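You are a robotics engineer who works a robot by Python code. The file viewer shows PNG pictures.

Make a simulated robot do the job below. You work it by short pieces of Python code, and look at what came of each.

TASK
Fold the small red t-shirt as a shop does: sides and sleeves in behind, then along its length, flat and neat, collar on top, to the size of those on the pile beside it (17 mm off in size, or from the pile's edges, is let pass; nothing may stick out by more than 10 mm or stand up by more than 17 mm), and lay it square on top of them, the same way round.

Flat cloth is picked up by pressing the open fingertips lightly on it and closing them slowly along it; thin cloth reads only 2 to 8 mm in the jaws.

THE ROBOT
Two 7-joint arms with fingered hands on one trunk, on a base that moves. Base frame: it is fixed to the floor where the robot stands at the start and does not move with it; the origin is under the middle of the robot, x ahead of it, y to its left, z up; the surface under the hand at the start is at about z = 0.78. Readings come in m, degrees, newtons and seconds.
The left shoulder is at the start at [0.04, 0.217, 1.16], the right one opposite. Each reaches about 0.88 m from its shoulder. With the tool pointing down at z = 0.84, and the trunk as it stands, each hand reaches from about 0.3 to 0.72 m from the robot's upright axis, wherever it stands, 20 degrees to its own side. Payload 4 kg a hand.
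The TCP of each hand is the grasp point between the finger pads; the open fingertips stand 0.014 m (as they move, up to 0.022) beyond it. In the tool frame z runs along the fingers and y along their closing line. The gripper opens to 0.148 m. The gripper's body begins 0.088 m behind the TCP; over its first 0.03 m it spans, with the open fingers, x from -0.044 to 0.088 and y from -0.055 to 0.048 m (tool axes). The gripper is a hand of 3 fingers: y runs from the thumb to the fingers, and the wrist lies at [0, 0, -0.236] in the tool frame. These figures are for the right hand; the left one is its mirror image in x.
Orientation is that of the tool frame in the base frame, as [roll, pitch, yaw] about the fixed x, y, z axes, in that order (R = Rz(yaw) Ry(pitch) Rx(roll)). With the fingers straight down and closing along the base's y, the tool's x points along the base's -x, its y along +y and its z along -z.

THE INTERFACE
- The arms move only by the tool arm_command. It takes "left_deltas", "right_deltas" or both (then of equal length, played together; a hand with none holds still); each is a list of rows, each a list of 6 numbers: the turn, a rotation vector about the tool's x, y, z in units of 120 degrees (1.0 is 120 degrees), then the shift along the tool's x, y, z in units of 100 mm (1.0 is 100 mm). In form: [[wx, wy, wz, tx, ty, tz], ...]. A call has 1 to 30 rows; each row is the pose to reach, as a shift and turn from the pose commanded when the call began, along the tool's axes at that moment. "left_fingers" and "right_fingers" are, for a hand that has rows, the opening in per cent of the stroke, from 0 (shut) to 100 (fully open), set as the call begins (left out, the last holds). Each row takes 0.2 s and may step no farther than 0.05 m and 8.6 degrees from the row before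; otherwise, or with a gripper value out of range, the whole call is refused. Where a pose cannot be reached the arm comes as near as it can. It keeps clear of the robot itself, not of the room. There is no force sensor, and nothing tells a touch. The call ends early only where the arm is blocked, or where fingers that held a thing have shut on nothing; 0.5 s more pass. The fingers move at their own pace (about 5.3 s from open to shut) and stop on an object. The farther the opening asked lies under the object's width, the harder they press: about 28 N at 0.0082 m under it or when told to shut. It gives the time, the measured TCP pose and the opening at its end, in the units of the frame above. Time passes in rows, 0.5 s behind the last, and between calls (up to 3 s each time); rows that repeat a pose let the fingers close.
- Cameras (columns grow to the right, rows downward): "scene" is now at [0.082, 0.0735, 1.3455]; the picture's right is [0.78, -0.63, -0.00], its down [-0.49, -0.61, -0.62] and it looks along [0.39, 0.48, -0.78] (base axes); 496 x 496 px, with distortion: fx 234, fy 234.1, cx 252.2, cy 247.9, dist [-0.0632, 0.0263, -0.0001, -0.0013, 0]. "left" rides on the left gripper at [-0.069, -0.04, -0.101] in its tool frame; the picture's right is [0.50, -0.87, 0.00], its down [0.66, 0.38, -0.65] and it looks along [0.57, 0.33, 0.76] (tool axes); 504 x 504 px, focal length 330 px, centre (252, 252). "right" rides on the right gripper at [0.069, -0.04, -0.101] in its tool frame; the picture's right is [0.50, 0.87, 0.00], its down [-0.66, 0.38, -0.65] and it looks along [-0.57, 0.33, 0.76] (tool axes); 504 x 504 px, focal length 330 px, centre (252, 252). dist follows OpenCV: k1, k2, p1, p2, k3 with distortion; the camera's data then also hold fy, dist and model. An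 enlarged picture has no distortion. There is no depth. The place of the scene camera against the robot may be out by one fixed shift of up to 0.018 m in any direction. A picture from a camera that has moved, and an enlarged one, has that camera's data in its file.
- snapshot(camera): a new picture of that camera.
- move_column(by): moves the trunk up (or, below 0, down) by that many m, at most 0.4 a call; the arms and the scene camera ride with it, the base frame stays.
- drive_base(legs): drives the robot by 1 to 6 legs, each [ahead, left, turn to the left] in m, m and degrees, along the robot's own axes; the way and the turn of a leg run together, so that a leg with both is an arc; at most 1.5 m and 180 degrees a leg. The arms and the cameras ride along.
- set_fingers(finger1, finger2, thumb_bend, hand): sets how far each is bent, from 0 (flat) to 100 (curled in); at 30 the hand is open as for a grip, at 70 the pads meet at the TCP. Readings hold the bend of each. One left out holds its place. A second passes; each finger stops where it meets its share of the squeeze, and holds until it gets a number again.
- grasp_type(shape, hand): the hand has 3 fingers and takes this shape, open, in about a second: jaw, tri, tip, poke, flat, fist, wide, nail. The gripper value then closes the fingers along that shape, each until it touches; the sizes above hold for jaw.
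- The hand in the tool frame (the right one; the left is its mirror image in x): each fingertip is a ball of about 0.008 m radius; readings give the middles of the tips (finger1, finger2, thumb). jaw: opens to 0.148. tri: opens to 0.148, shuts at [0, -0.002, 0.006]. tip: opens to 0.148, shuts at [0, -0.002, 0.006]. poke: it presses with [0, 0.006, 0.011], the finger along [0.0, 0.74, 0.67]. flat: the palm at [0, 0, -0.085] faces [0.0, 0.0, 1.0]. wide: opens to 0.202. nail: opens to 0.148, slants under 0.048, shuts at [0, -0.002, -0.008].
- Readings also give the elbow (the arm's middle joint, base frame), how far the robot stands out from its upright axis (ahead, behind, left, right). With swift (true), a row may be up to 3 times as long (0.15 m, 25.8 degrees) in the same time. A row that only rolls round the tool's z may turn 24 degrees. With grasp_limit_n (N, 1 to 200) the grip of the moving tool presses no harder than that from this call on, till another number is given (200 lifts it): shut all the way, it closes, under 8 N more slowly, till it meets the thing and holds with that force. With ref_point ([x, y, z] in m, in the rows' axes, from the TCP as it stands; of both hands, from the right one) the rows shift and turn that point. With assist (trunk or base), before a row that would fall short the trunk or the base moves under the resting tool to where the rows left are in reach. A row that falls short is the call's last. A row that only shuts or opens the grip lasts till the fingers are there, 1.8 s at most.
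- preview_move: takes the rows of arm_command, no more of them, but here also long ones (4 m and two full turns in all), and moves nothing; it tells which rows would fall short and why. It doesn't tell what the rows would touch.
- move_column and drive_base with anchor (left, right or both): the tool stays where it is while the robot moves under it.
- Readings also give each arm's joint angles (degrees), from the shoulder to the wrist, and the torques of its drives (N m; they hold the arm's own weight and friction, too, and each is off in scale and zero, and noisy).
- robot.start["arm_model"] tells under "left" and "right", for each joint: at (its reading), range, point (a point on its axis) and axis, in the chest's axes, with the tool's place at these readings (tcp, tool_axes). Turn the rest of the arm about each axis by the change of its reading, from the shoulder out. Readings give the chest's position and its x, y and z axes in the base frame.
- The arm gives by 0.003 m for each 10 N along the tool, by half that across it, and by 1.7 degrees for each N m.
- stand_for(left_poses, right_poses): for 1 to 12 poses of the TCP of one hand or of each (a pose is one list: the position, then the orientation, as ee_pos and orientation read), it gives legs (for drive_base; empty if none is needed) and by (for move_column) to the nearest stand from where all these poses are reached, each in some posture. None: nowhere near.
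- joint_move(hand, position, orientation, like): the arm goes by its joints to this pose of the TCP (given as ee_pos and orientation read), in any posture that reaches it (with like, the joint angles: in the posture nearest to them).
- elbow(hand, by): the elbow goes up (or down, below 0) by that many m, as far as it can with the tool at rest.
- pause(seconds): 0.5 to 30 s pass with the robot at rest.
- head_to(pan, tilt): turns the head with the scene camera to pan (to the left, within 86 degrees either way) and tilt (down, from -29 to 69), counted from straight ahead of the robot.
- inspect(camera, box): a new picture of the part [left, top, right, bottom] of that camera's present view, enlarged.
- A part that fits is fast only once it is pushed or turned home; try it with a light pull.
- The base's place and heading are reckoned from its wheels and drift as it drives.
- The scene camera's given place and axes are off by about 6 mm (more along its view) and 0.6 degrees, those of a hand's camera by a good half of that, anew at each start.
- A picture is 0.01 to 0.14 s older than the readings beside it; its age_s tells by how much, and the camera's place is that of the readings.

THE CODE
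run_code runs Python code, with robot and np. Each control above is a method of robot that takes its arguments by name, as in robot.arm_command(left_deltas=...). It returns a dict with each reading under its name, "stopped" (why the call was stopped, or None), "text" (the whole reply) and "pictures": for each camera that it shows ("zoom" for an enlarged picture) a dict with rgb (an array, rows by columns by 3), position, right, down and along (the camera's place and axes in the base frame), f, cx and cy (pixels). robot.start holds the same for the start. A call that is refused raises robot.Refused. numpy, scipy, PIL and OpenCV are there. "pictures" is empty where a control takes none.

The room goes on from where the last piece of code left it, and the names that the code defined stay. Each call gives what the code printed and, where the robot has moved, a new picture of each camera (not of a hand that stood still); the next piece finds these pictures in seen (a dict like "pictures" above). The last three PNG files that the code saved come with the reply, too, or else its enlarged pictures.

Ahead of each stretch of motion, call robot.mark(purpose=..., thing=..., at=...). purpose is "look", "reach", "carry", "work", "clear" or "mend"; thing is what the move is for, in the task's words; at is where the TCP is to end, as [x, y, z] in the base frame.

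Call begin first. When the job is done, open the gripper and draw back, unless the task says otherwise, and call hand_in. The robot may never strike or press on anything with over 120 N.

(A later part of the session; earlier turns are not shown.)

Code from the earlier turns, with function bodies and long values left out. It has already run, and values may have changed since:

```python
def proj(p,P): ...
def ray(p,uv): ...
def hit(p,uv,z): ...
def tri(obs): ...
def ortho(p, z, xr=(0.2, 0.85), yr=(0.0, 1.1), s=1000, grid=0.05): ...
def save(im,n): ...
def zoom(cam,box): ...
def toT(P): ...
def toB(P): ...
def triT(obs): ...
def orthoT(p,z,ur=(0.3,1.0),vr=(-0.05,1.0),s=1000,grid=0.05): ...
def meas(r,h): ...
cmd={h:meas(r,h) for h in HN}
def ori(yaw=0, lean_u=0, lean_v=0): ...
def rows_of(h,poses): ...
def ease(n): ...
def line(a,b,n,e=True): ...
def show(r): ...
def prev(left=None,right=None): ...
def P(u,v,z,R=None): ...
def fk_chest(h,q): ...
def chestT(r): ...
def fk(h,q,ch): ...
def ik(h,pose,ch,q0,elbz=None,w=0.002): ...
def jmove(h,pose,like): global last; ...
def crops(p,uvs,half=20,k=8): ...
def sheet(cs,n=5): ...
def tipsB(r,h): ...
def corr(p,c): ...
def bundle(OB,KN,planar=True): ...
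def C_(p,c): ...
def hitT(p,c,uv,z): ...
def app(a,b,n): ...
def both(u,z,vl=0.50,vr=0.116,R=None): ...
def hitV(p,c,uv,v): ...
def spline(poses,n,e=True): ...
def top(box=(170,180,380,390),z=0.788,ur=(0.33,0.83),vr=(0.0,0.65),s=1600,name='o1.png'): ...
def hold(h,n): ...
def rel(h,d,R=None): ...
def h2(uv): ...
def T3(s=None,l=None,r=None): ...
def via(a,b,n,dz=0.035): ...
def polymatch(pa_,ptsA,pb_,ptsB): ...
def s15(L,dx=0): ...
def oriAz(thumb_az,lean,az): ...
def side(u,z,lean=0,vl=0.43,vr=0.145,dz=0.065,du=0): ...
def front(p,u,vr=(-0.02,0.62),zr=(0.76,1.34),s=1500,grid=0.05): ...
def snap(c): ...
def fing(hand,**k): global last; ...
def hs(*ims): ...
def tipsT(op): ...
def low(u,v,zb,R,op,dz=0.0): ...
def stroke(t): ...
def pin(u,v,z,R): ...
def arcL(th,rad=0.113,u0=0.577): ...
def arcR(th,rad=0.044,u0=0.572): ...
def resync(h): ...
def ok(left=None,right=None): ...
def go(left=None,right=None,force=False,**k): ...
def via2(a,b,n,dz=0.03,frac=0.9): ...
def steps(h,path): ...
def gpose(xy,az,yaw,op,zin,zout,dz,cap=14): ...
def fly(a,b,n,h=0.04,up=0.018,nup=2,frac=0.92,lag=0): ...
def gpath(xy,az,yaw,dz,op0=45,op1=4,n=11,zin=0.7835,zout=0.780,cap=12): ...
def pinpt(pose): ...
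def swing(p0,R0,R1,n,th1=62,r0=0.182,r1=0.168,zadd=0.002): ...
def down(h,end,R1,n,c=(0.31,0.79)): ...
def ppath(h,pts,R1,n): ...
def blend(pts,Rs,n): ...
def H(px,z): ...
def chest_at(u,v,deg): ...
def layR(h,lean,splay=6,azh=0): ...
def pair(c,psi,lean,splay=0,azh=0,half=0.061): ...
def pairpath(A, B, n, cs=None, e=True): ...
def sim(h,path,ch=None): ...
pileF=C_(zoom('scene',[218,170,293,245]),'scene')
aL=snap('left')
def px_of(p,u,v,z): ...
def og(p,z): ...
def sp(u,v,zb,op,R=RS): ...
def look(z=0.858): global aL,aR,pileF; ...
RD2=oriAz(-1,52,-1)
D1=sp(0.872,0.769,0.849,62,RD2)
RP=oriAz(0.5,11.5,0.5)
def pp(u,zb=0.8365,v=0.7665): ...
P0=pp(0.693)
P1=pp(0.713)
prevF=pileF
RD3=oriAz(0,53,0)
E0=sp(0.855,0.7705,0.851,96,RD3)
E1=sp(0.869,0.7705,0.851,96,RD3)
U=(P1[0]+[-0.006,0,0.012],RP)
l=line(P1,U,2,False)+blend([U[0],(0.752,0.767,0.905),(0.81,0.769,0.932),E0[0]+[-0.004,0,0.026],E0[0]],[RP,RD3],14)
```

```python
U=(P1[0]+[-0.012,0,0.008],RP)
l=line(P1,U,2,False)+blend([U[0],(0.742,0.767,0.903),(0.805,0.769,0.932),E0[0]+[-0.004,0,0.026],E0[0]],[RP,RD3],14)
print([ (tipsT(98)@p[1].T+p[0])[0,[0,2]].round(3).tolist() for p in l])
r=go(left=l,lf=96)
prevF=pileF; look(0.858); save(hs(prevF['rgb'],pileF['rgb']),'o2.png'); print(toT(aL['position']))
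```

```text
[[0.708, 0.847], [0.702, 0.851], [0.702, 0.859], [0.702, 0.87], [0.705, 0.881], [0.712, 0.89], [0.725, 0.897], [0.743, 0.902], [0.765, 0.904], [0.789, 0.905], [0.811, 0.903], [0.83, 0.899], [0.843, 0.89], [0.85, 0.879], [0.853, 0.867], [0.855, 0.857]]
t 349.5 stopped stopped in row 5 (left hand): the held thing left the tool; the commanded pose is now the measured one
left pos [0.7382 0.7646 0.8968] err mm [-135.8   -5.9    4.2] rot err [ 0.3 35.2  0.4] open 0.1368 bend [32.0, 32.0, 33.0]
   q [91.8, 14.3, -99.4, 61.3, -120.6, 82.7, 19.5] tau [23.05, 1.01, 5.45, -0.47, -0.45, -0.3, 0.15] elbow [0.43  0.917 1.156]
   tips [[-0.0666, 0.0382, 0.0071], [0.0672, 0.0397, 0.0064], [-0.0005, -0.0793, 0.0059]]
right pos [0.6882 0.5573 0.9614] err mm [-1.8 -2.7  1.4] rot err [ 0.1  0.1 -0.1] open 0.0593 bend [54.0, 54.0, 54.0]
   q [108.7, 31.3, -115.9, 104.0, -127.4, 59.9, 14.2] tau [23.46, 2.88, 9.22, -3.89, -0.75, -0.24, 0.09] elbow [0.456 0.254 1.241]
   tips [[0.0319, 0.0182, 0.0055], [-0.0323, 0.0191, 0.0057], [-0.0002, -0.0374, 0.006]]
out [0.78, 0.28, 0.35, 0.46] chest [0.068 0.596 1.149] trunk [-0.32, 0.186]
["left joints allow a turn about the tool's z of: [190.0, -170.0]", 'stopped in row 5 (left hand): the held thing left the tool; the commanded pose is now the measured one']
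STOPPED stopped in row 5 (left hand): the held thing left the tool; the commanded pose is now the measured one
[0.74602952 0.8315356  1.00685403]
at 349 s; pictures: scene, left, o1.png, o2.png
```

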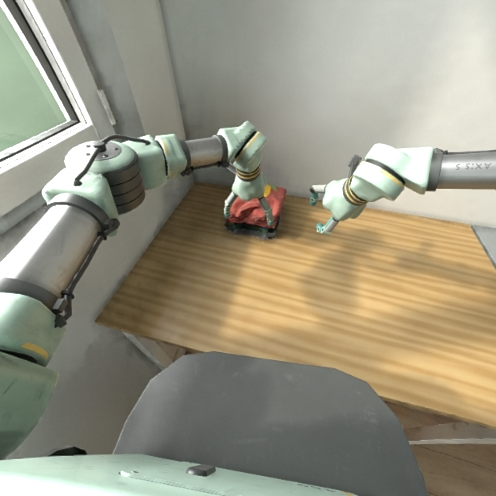

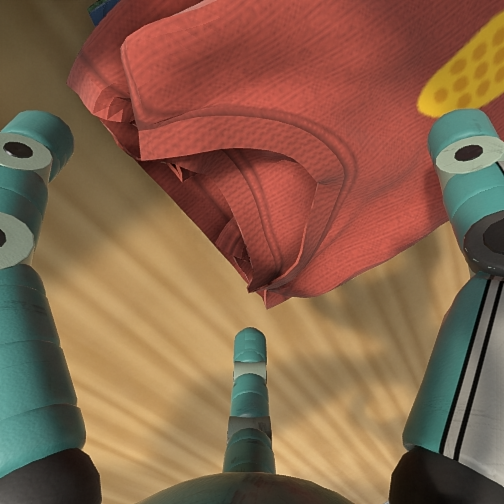

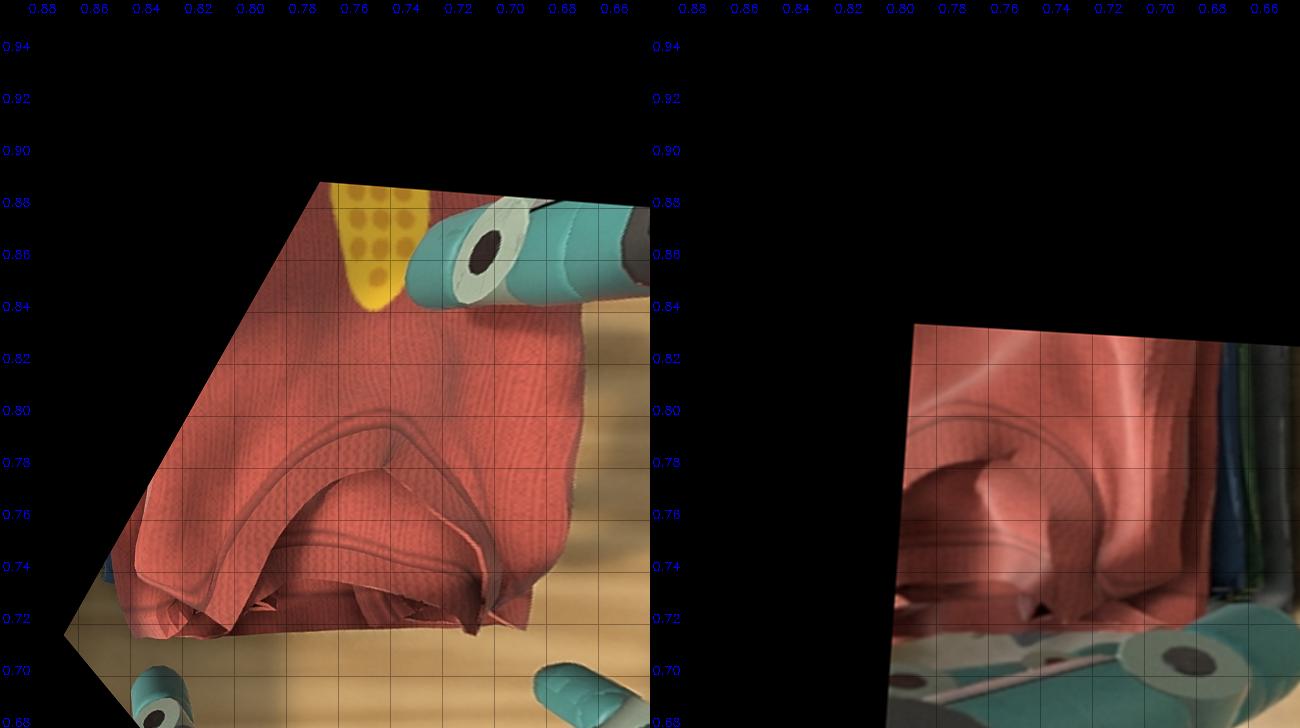

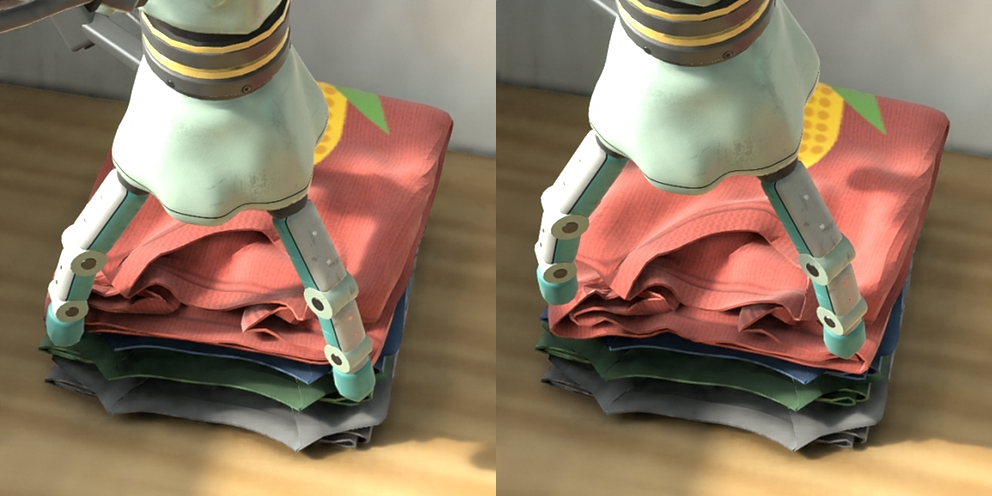

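```python
print(cmd['left'][0])
l=blend([cmd['left'][0],(0.80,0.769,0.932),E0[0]+[-0.004,0,0.026],E0[0]],[cmd['left'][1],RD3],12)
print([ (tipsT(96)@p[1].T+p[0])[0,[0,2]].round(3).tolist() for p in l])
r=go(left=l,lf=96)
prevF=pileF; look(0.858); save(hs(prevF['rgb'],pileF['rgb']),'o2.png'); print(toT(aL['position']))
```

```text
[0.73822564 0.76463285 0.8968    ]
[[0.71, 0.883], [0.72, 0.888], [0.732, 0.894], [0.747, 0.9], [0.765, 0.905], [0.787, 0.907], [0.809, 0.906], [0.828, 0.901], [0.843, 0.892], [0.85, 0.88], [0.854, 0.867], [0.855, 0.857]]
t 352.5 stopped None
left pos [0.8743 0.7701 0.8934] err mm [ 0.3 -0.4  0.8] rot err [ 0.   0.1 -0.2] open 0.1418 bend [32.0, 32.0, 32.0]
   q [80.8, 9.6, -93.8, 46.8, -146.1, 45.1, 42.6] tau [20.91, 1.07, 3.81, 0.57, -0.42, -0.17, 0.14] elbow [0.432 0.886 1.089]
   tips [[-0.0692, 0.0397, 0.0069], [0.0686, 0.0385, 0.0059], [-0.0005, -0.0793, 0.0059]]
right pos [0.6882 0.5571 0.9616] err mm [-1.8 -2.9  1.6] rot err [ 0.1  0.1 -0.1] open 0.0593 bend [54.0, 54.0, 54.0]
   q [108.7, 31.3, -115.9, 103.9, -127.4, 59.9, 14.2] tau [23.36, 2.74, 9.38, -3.56, -0.66, -0.29, 0.05] elbow [0.456 0.254 1.241]
   tips [[0.0319, 0.0182, 0.0055], [-0.0323, 0.0191, 0.0057], [-0.0002, -0.0374, 0.006]]
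out [0.89, 0.28, 0.32, 0.46] chest [0.068 0.596 1.149] trunk [-0.32, 0.186]
["left joints allow a turn about the tool's z of: [240.0, -150.0]"]
[0.81785003 0.83796127 0.98770626]
at 352 s; pictures: scene, left, o1.png, o2.png
```

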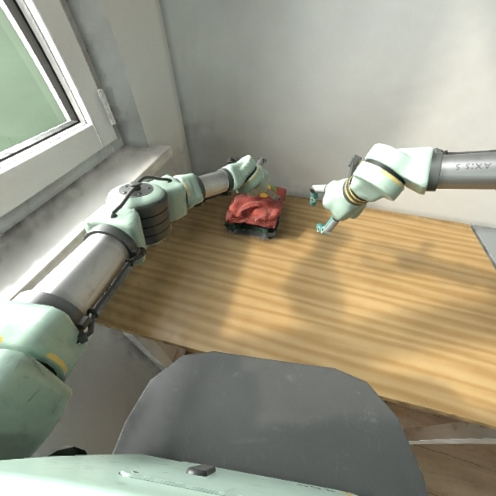

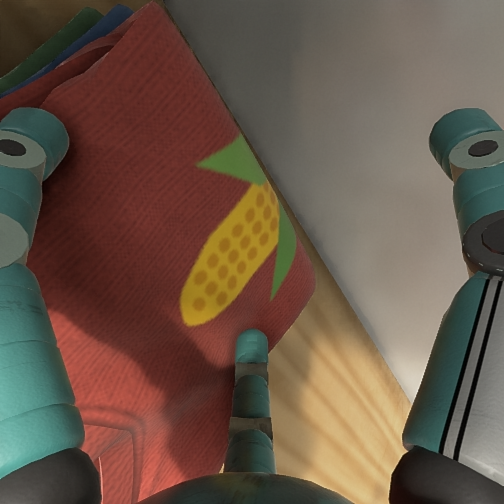

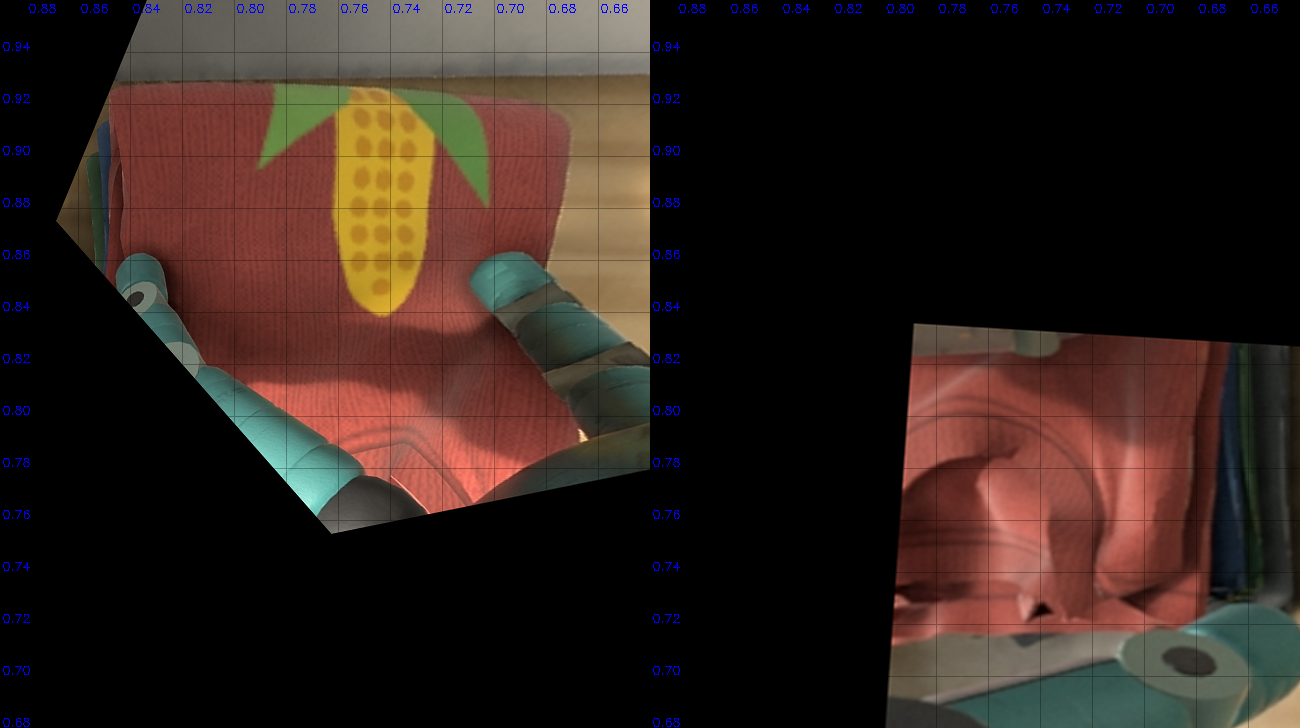

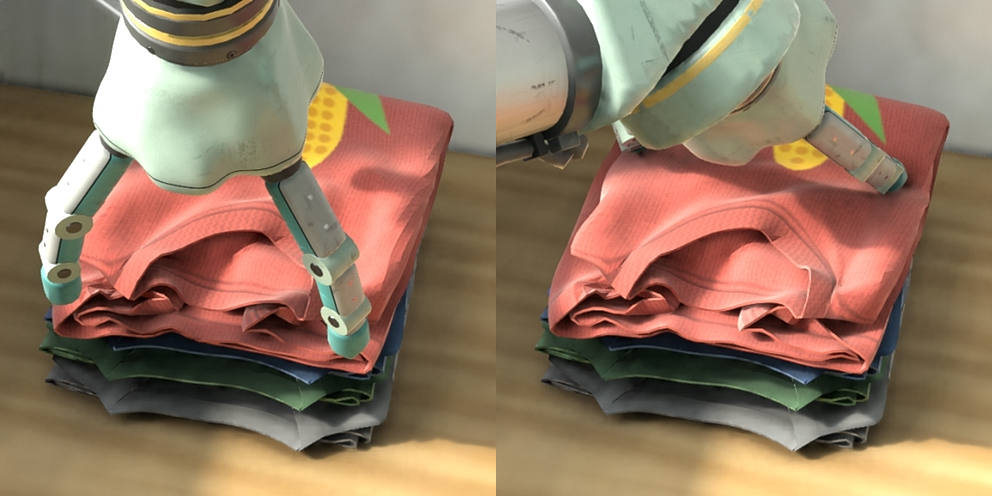

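```python
Ea=sp(0.855,0.7705,0.8482,96,RD3); E1=sp(0.871,0.7745,0.8482,96,oriAz(1.5,53,1.5))
r=go(left=line(E0,Ea,2)+line(Ea,E1,5))
prevF=pileF; look(0.858); save(hs(prevF['rgb'],pileF['rgb']),'o2.png'); print(toT(aL['position']))
```

```text
t 354.5 stopped None
left pos [0.8897 0.7737 0.892 ] err mm [-0.2 -1.3  2.2] rot err [-0.4  0.6 -0.3] open 0.144 bend [31.0, 31.0, 31.0]
   q [80.2, 4.6, -91.8, 34.6, -139.1, 41.6, 34.9] tau [19.48, 1.02, 2.16, -0.36, -0.59, -0.22, 0.06] elbow [0.436 0.855 1.086]
   tips [[-0.0697, 0.04, 0.0062], [0.0699, 0.0404, 0.0055], [-0.0005, -0.0793, 0.0059]]
right pos [0.6878 0.5569 0.9615] err mm [-2.2 -3.1  1.5] rot err [ 0.1  0.1 -0.1] open 0.0593 bend [54.0, 54.0, 54.0]
   q [108.6, 31.2, -115.9, 103.7, -127.3, 59.8, 14.1] tau [23.57, 2.84, 9.51, -3.49, -0.78, -0.3, 0.08] elbow [0.456 0.255 1.241]
   tips [[0.0319, 0.0182, 0.0055], [-0.0323, 0.0191, 0.0057], [-0.0002, -0.0374, 0.006]]
out [0.91, 0.28, 0.28, 0.46] chest [0.067 0.596 1.149] trunk [-0.32, 0.186]
["left joints allow a turn about the tool's z of: [220.0, -150.0]"]
[0.83294643 0.84096488 0.98601301]
at 355 s; pictures: scene, left, o1.png, o2.png
```

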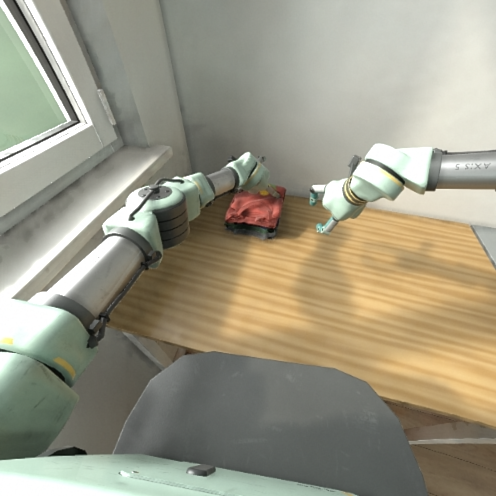

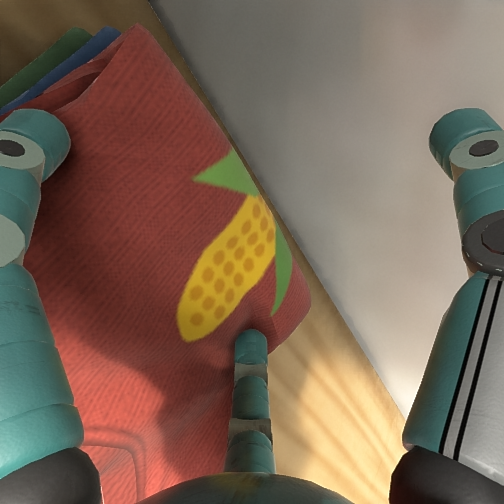

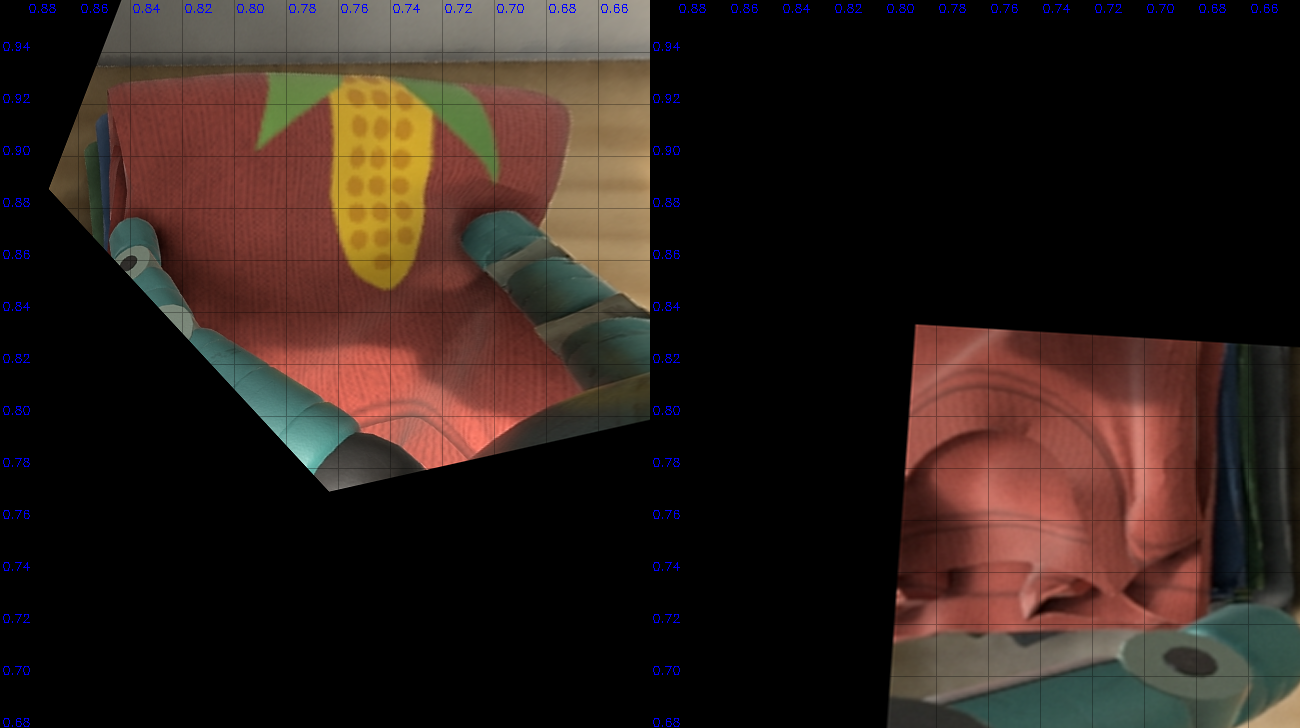

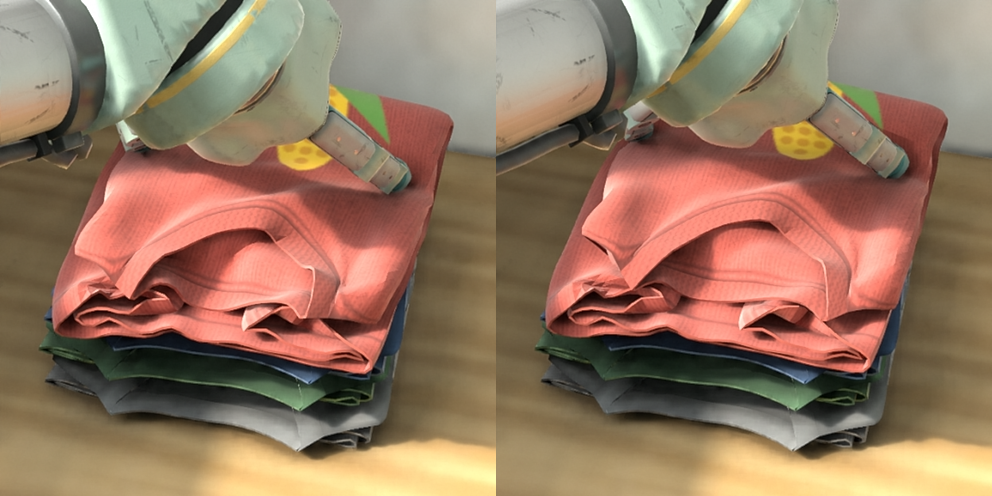

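```python
robot.mark(purpose='reach',thing='shoulders of the red t-shirt',at=list(toB([0.79,0.775,0.955])))
V=P(0.795,0.775,0.958,oriAz(-8,44,1.5))
U=(E1[0]+[0,0,0.028],E1[1])
l=line(E1,U,3,False)+line(U,V,7)
r=go(left=l)
prevF=pileF; look(0.862); print(toT(aL['position']))
zs=C_(zoom('scene',[222,188,282,248]),'scene'); zr_=C_(zoom('right',[0,0,180,180]),'right'); save(hs(zs['rgb'],zr_['rgb']),'o2.png')
zl_=C_(zoom('left',[60,170,320,430]),'left'); save(zl_['rgb'],'o3.png')
```

```text
t 357.7 stopped None
left pos [0.7953 0.7758 0.9571] err mm [ 0.3  0.8 -0.9] rot err [0.  0.1 0.1] open 0.1421 bend [32.0, 32.0, 32.0]
   q [93.3, 20.3, -99.8, 74.7, -141.9, 66.6, 35.6] tau [22.68, 0.47, 6.42, -0.43, -0.61, -0.28, 0.14] elbow [0.417 0.954 1.165]
   tips [[-0.0677, 0.0387, 0.0062], [0.068, 0.0394, 0.0063], [-0.0005, -0.0793, 0.0059]]
right pos [0.6885 0.5573 0.9611] err mm [-1.5 -2.7  1.1] rot err [ 0.1  0.1 -0.1] open 0.0593 bend [54.0, 54.0, 54.0]
   q [108.6, 31.3, -115.9, 103.9, -127.4, 59.9, 14.2] tau [23.68, 2.8, 9.5, -3.57, -0.84, -0.23, 0.12] elbow [0.456 0.254 1.241]
   tips [[0.0319, 0.0182, 0.0055], [-0.0323, 0.0191, 0.0057], [-0.0002, -0.0374, 0.006]]
out [0.82, 0.28, 0.39, 0.46] chest [0.068 0.596 1.149] trunk [-0.32, 0.186]
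["left joints allow a turn about the tool's z of: [230.0, -160.0]"]
[0.76016672 0.83475309 1.06668134]
at 358 s; pictures: scene, left, o1.png, o2.png, o3.png
```

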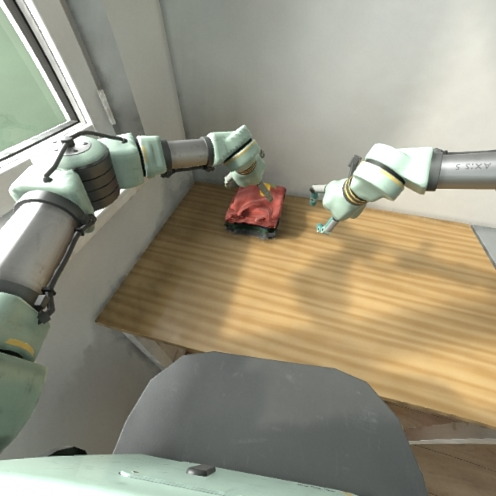

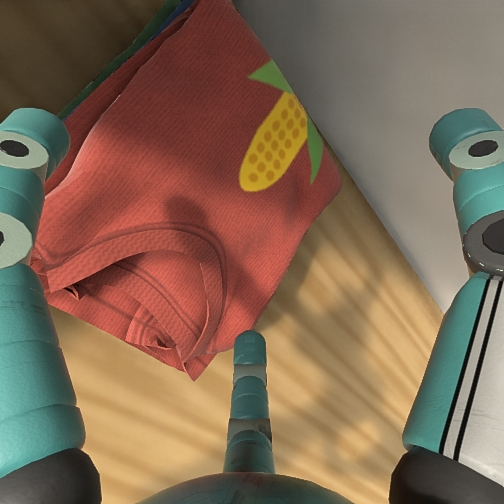

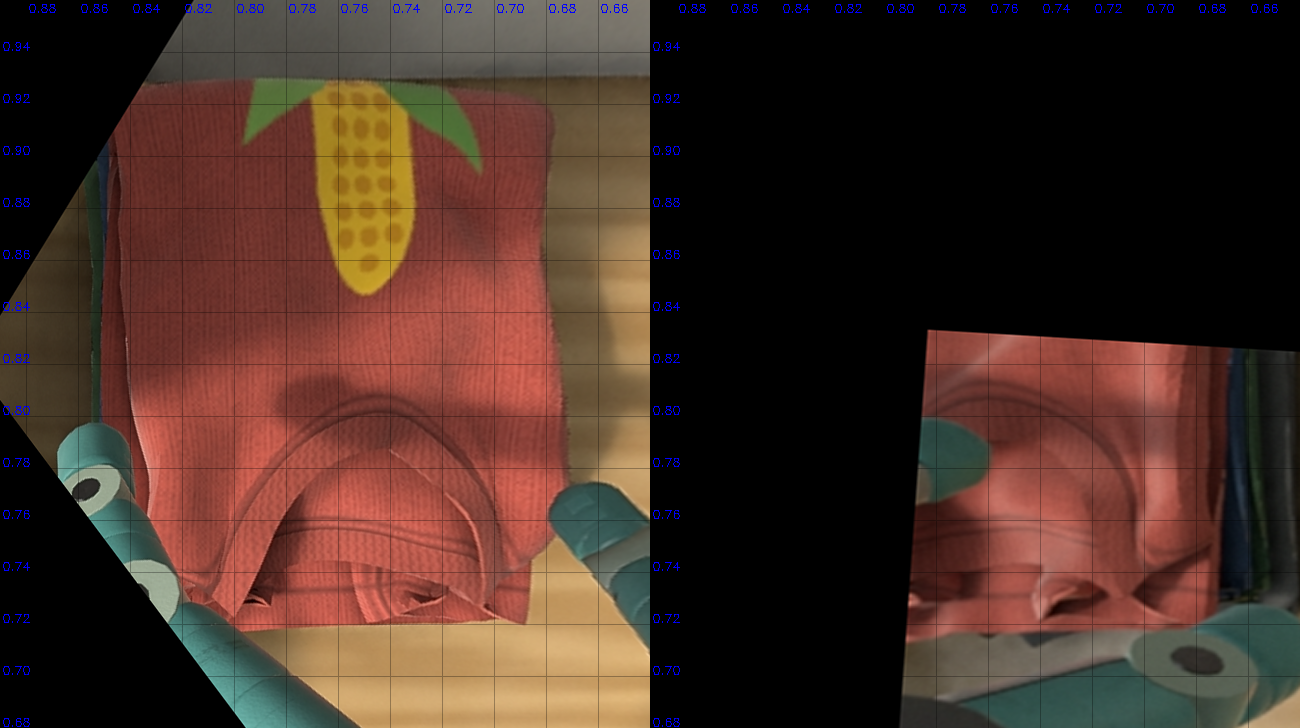

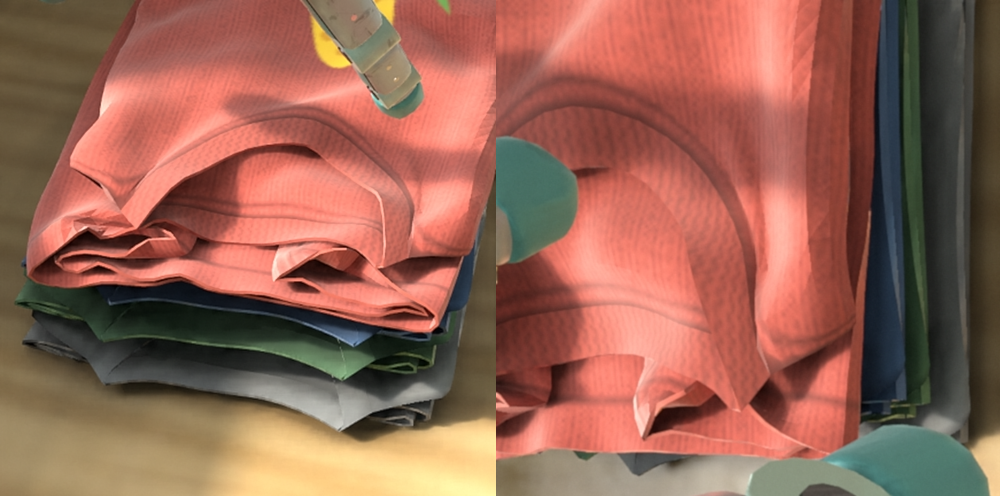

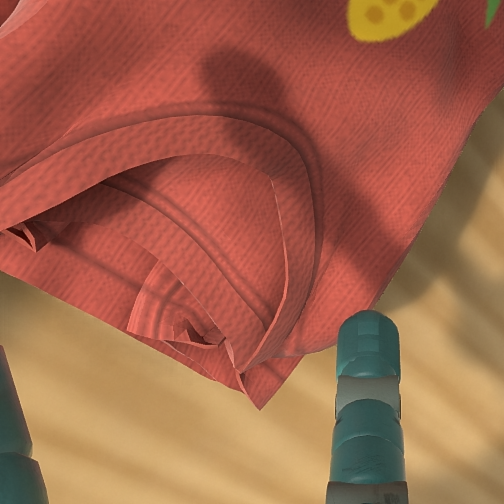

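```python
print('apex',triT([(zl_,(272,179)),(zs,(306,145))]),'R kink',triT([(zl_,(287,280)),(zs,(380,193)),(zr_,(183,225))]),'R neck',triT([(zl_,(243,372)),(zs,(383,267)),(zr_,(242,410))]))
print('corn tip',triT([(aL,(247,189)),(zs,(335,68))]))
RF=oriAz(1,30,1)
F0=sp(0.774,0.7555,0.8485,86,RF); F1=sp(0.773,0.7675,0.8485,96,RF)
print((tipsT(86)@RF.T+F0[0]).round(3),(tipsT(96)@RF.T+F1[0]).round(3))
robot.mark(purpose='work',thing='shoulders of the red t-shirt, spread flat',at=list(toB(F1[0])))
l=blend([cmd['left'][0],F0[0]+[0,0.002,0.028],F0[0]],[cmd['left'][1],RF],8)
r=go(left=l,lf=86)
prevF=pileF; look(0.858)
```

```text
apex (array([0.7843, 0.7488, 0.874 ]), array([0.0031, 0.0031])) R kink (array([0.7669, 0.7167, 0.871 ]), array([0.0041, 0.0024, 0.0058])) R neck (array([0.7287, 0.7067, 0.8652]), array([0.0011, 0.0016, 0.0008]))
corn tip (array([0.8448, 0.7512, 0.8682]), array([0.0026, 0.0026]))
[[0.775 0.693 0.855]
 [0.773 0.818 0.855]
 [0.867 0.757 0.909]] [[0.774 0.699 0.855]
 [0.772 0.836 0.855]
 [0.876 0.769 0.914]]
t 359.9 stopped None
left pos [0.8022 0.7559 0.8808] err mm [ 0.2 -0.1  2.8] rot err [-0.1 -0.  -0. ] open 0.1253 bend [36.0, 36.0, 36.0]
   q [86.6, 9.6, -96.7, 51.0, -127.2, 68.8, 24.1] tau [18.97, 0.09, 3.49, 0.03, 0.0, 0.18, 0.19] elbow [0.437 0.887 1.125]
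   tips [[-0.063, 0.0347, 0.0061], [0.0625, 0.035, 0.0057], [0.0001, -0.0705, 0.006]]
right pos [0.688  0.5569 0.9616] err mm [-2.  -3.1  1.6] rot err [ 0.1  0.1 -0.1] open 0.0593 bend [54.0, 54.0, 54.0]
   q [108.6, 31.3, -115.9, 103.9, -127.4, 59.9, 14.2] tau [23.08, 2.74, 9.72, -3.68, -0.7, -0.3, 0.1] elbow [0.456 0.254 1.241]
   tips [[0.0319, 0.0182, 0.0055], [-0.0323, 0.0191, 0.0057], [-0.0002, -0.0374, 0.006]]
out [0.83, 0.28, 0.32, 0.46] chest [0.068 0.596 1.149] trunk [-0.32, 0.186]
["left joints allow a turn about the tool's z of: [200.0, -160.0]"]
at 360 s; pictures: scene, left, o1.png, o2.png
```

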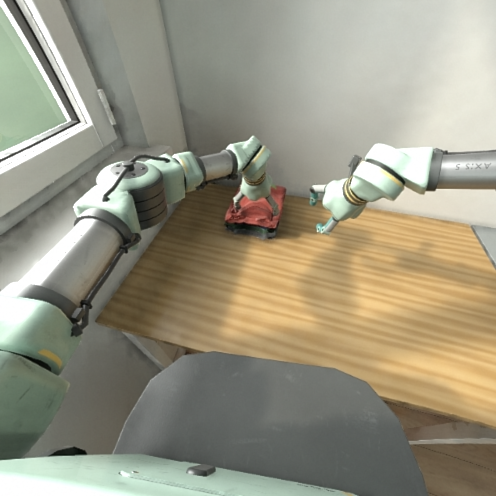

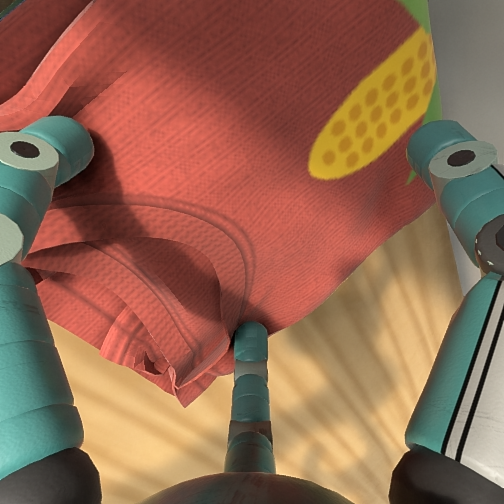

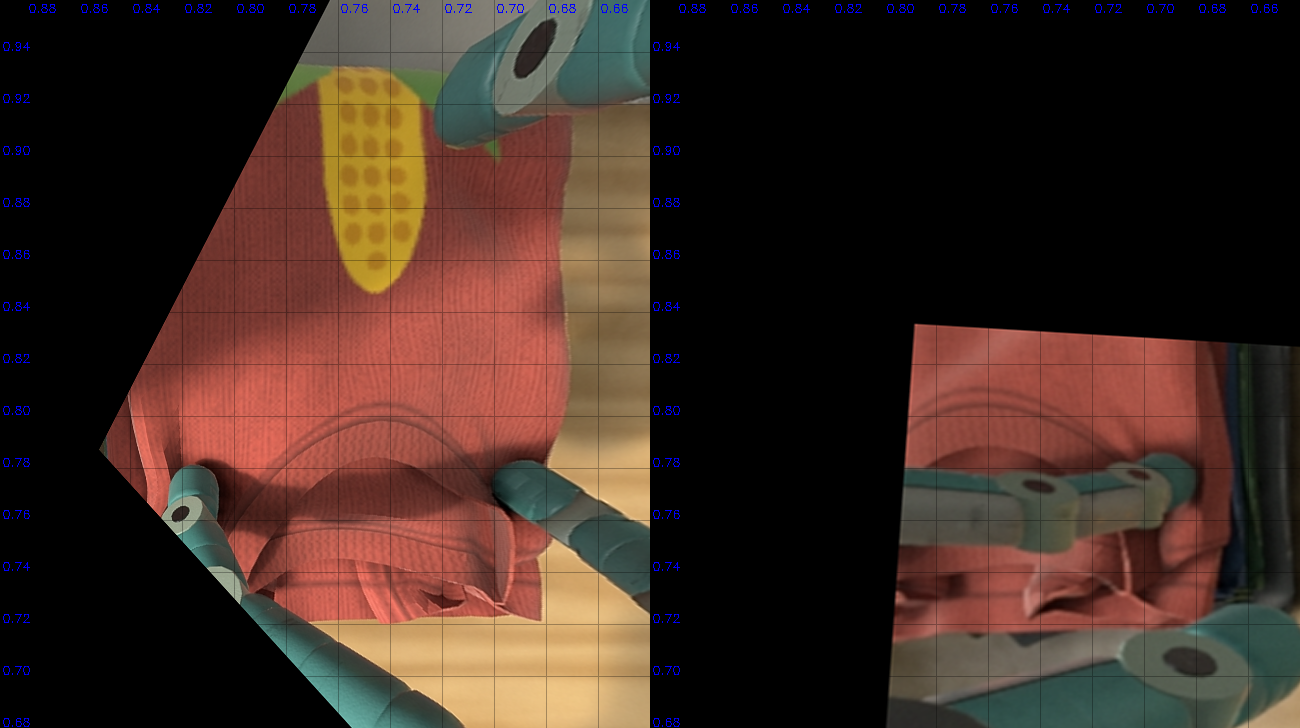

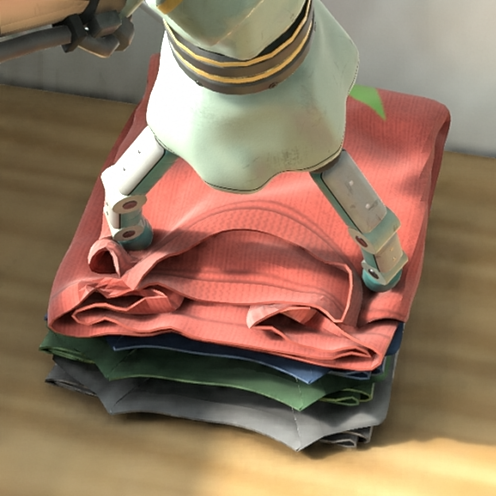

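```python
Fa=sp(0.774,0.7555,0.8515,86,RF); F1=sp(0.773,0.7685,0.8515,96,RF)
r=go(left=[Fa]+line(Fa,F1,4),lf=96)
prevF=pileF; look(0.858); save(hs(prevF['rgb'],pileF['rgb']),'o2.png')
```

```text
t 361.5 stopped None
left pos [0.8047 0.7681 0.8834] err mm [ 0.5 -1.   0.5] rot err [-0.   0.2  0. ] open 0.143 bend [30.0, 31.0, 31.0]
   q [86.9, 10.5, -96.4, 50.3, -126.2, 68.8, 22.2] tau [21.53, 2.39, 4.3, 0.03, -0.69, -0.27, 0.16] elbow [0.435 0.893 1.126]
   tips [[-0.0691, 0.0425, 0.0055], [0.0685, 0.0395, 0.0055], [0.0003, -0.0792, 0.0061]]
right pos [0.6883 0.5569 0.9613] err mm [-1.7 -3.1  1.3] rot err [ 0.1  0.1 -0.1] open 0.0593 bend [54.0, 54.0, 54.0]
   q [108.7, 31.3, -115.9, 103.9, -127.4, 59.9, 14.2] tau [24.18, 3.34, 9.17, -3.49, -0.71, -0.26, 0.13] elbow [0.456 0.254 1.241]
   tips [[0.0319, 0.0182, 0.0055], [-0.0323, 0.0191, 0.0057], [-0.0002, -0.0374, 0.006]]
out [0.84, 0.28, 0.32, 0.46] chest [0.068 0.596 1.149] trunk [-0.32, 0.186]
["left joints allow a turn about the tool's z of: [200.0, -170.0]"]
at 361 s; pictures: scene, left, o1.png, o2.png
```

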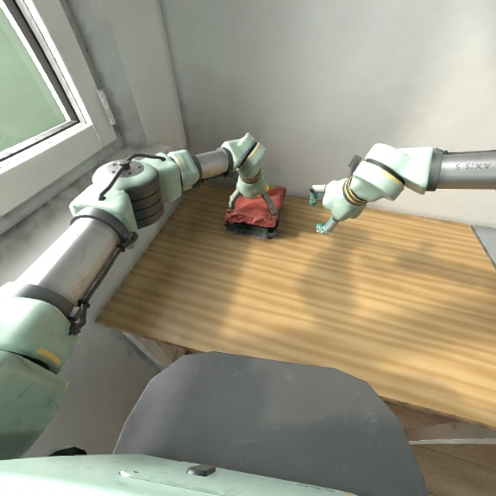

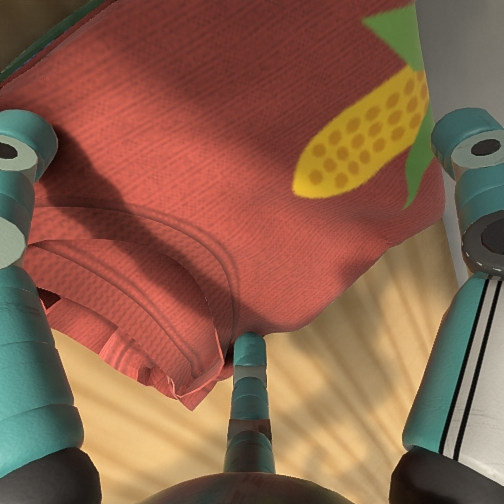

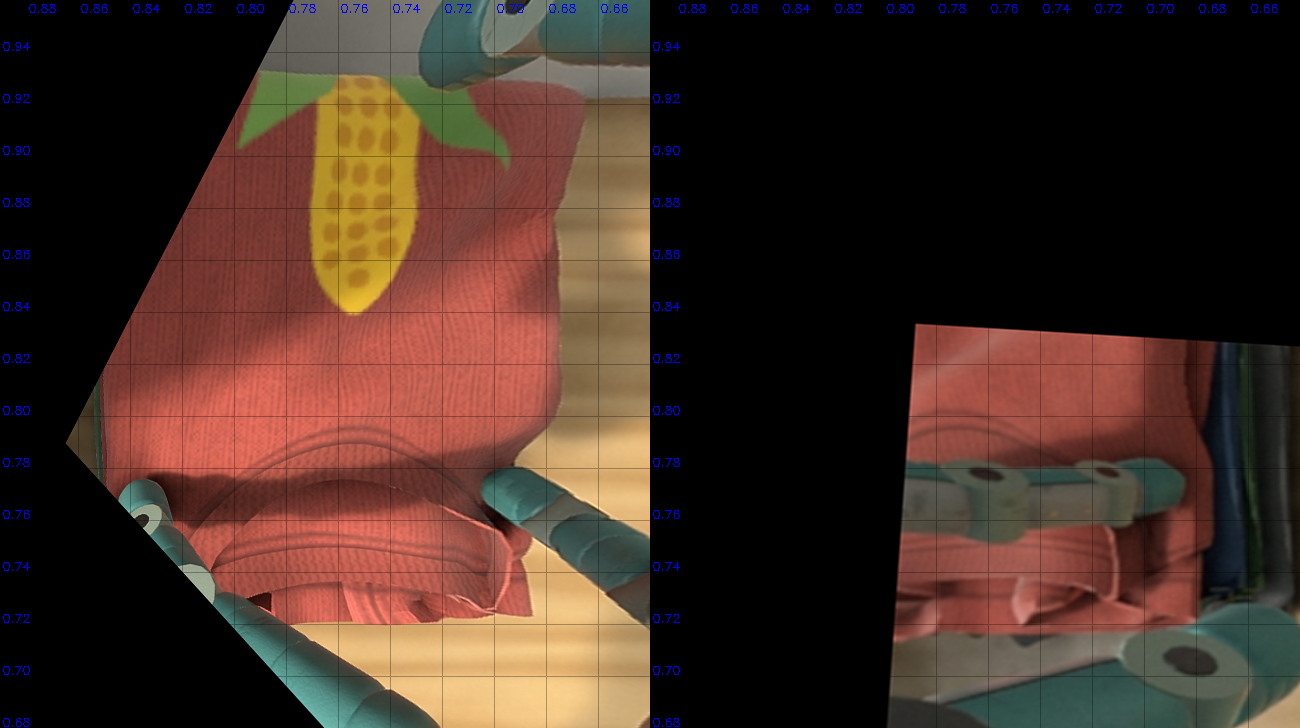

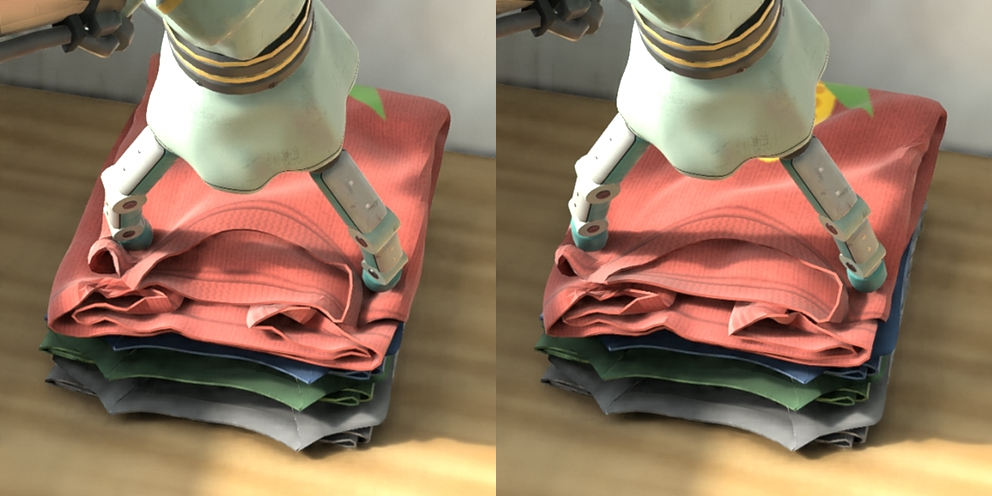

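```python
robot.mark(purpose='clear',thing='red t-shirt',at=list(toB([0.80,0.775,0.97])))
V=P(0.805,0.772,0.972,oriAz(-8,46,1.5))
U=(F1[0]+[0,0,0.028],F1[1])
r=go(left=line(F1,U,3,False)+line(U,V,6))
look(0.862); print(toT(aL['position']))
zr_=C_(zoom('right',[0,0,180,180]),'right'); save(hs(pileF['rgb'],zr_['rgb']),'o2.png')
zl_=C_(zoom('left',[20,0,400,380]),'left'); save(zl_['rgb'],'o3.png')
```

```text
t 364.6 stopped None
left pos [0.806  0.7716 0.9716] err mm [ 1.  -0.4 -0.4] rot err [-0.1  0.  -0.1] open 0.1423 bend [32.0, 31.0, 32.0]
   q [93.7, 19.5, -99.1, 73.2, -142.6, 65.7, 35.7] tau [21.32, 0.61, 6.44, -0.76, -0.71, -0.49, 0.09] elbow [0.419 0.948 1.168]
   tips [[-0.068, 0.0396, 0.0059], [0.0696, 0.0387, 0.0057], [0.0003, -0.0792, 0.0061]]
right pos [0.6885 0.5573 0.9612] err mm [-1.5 -2.7  1.2] rot err [ 0.1  0.1 -0.1] open 0.0593 bend [54.0, 54.0, 54.0]
   q [108.7, 31.3, -115.9, 104.0, -127.4, 59.9, 14.2] tau [23.99, 3.18, 9.77, -3.39, -0.82, -0.2, 0.11] elbow [0.456 0.254 1.241]
   tips [[0.0319, 0.0182, 0.0055], [-0.0323, 0.0191, 0.0057], [-0.0002, -0.0374, 0.006]]
out [0.83, 0.28, 0.38, 0.46] chest [0.068 0.596 1.149] trunk [-0.32, 0.186]
["left joints allow a turn about the tool's z of: [230.0, -150.0]"]
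[0.76707267 0.83078406 1.07958817]
at 365 s; pictures: scene, left, o1.png, o2.png, o3.png
```

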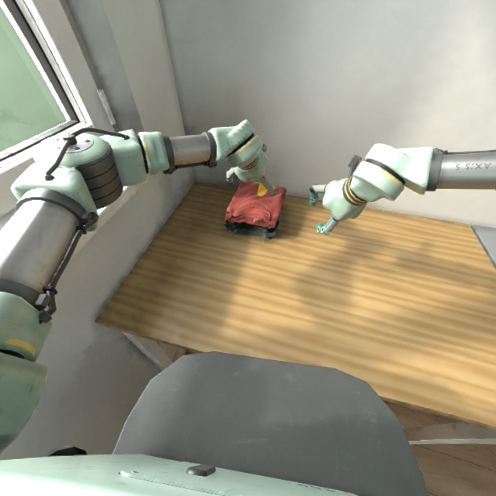

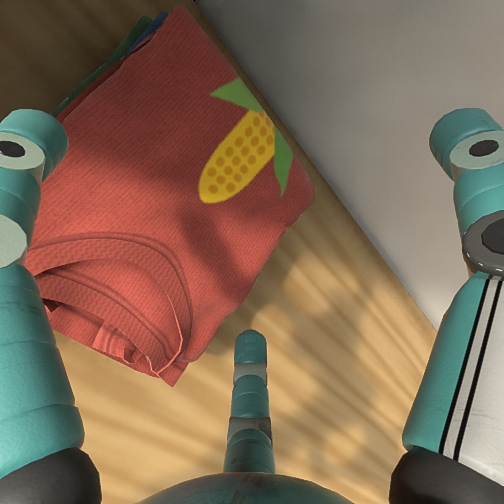

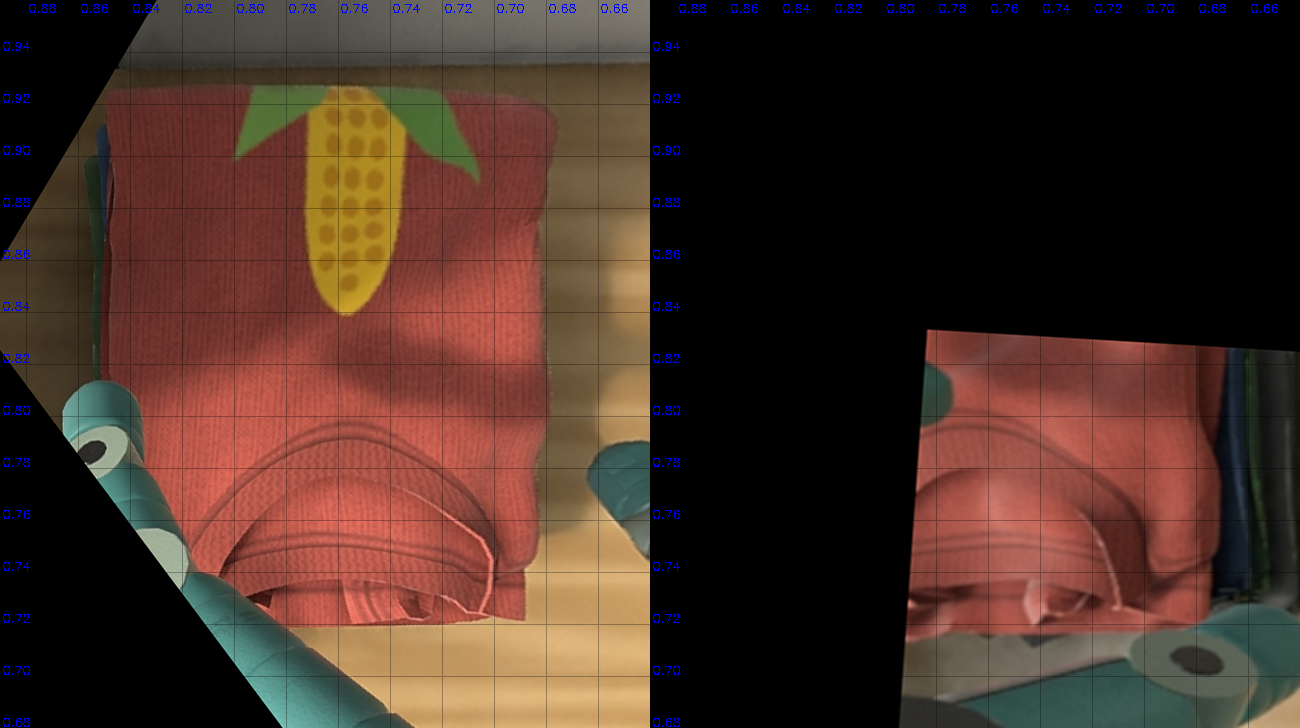

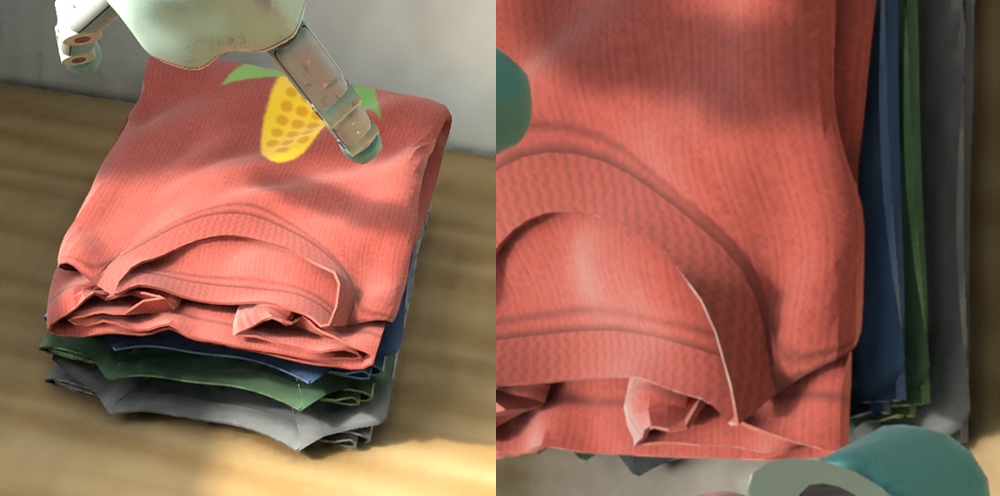

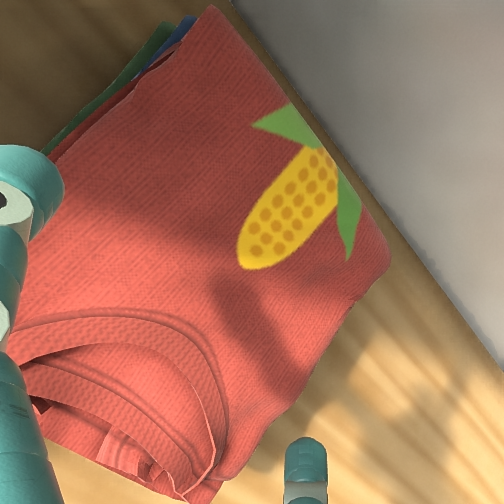

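```python
zs=C_(zoom('scene',[222,188,282,248]),'scene'); zs2=C_(zoom('scene',[232,172,292,232]),'scene')
zl1=C_(zoom('left',[20,210,220,410]),'left'); zl2=C_(zoom('left',[150,40,340,230]),'left')
save(hs(zs['rgb'],zl1['rgb']),'o1.png'); save(hs(zs2['rgb'],zl2['rgb']),'o2.png')
```

```text
at 365 s; pictures: o1.png, o2.png
```

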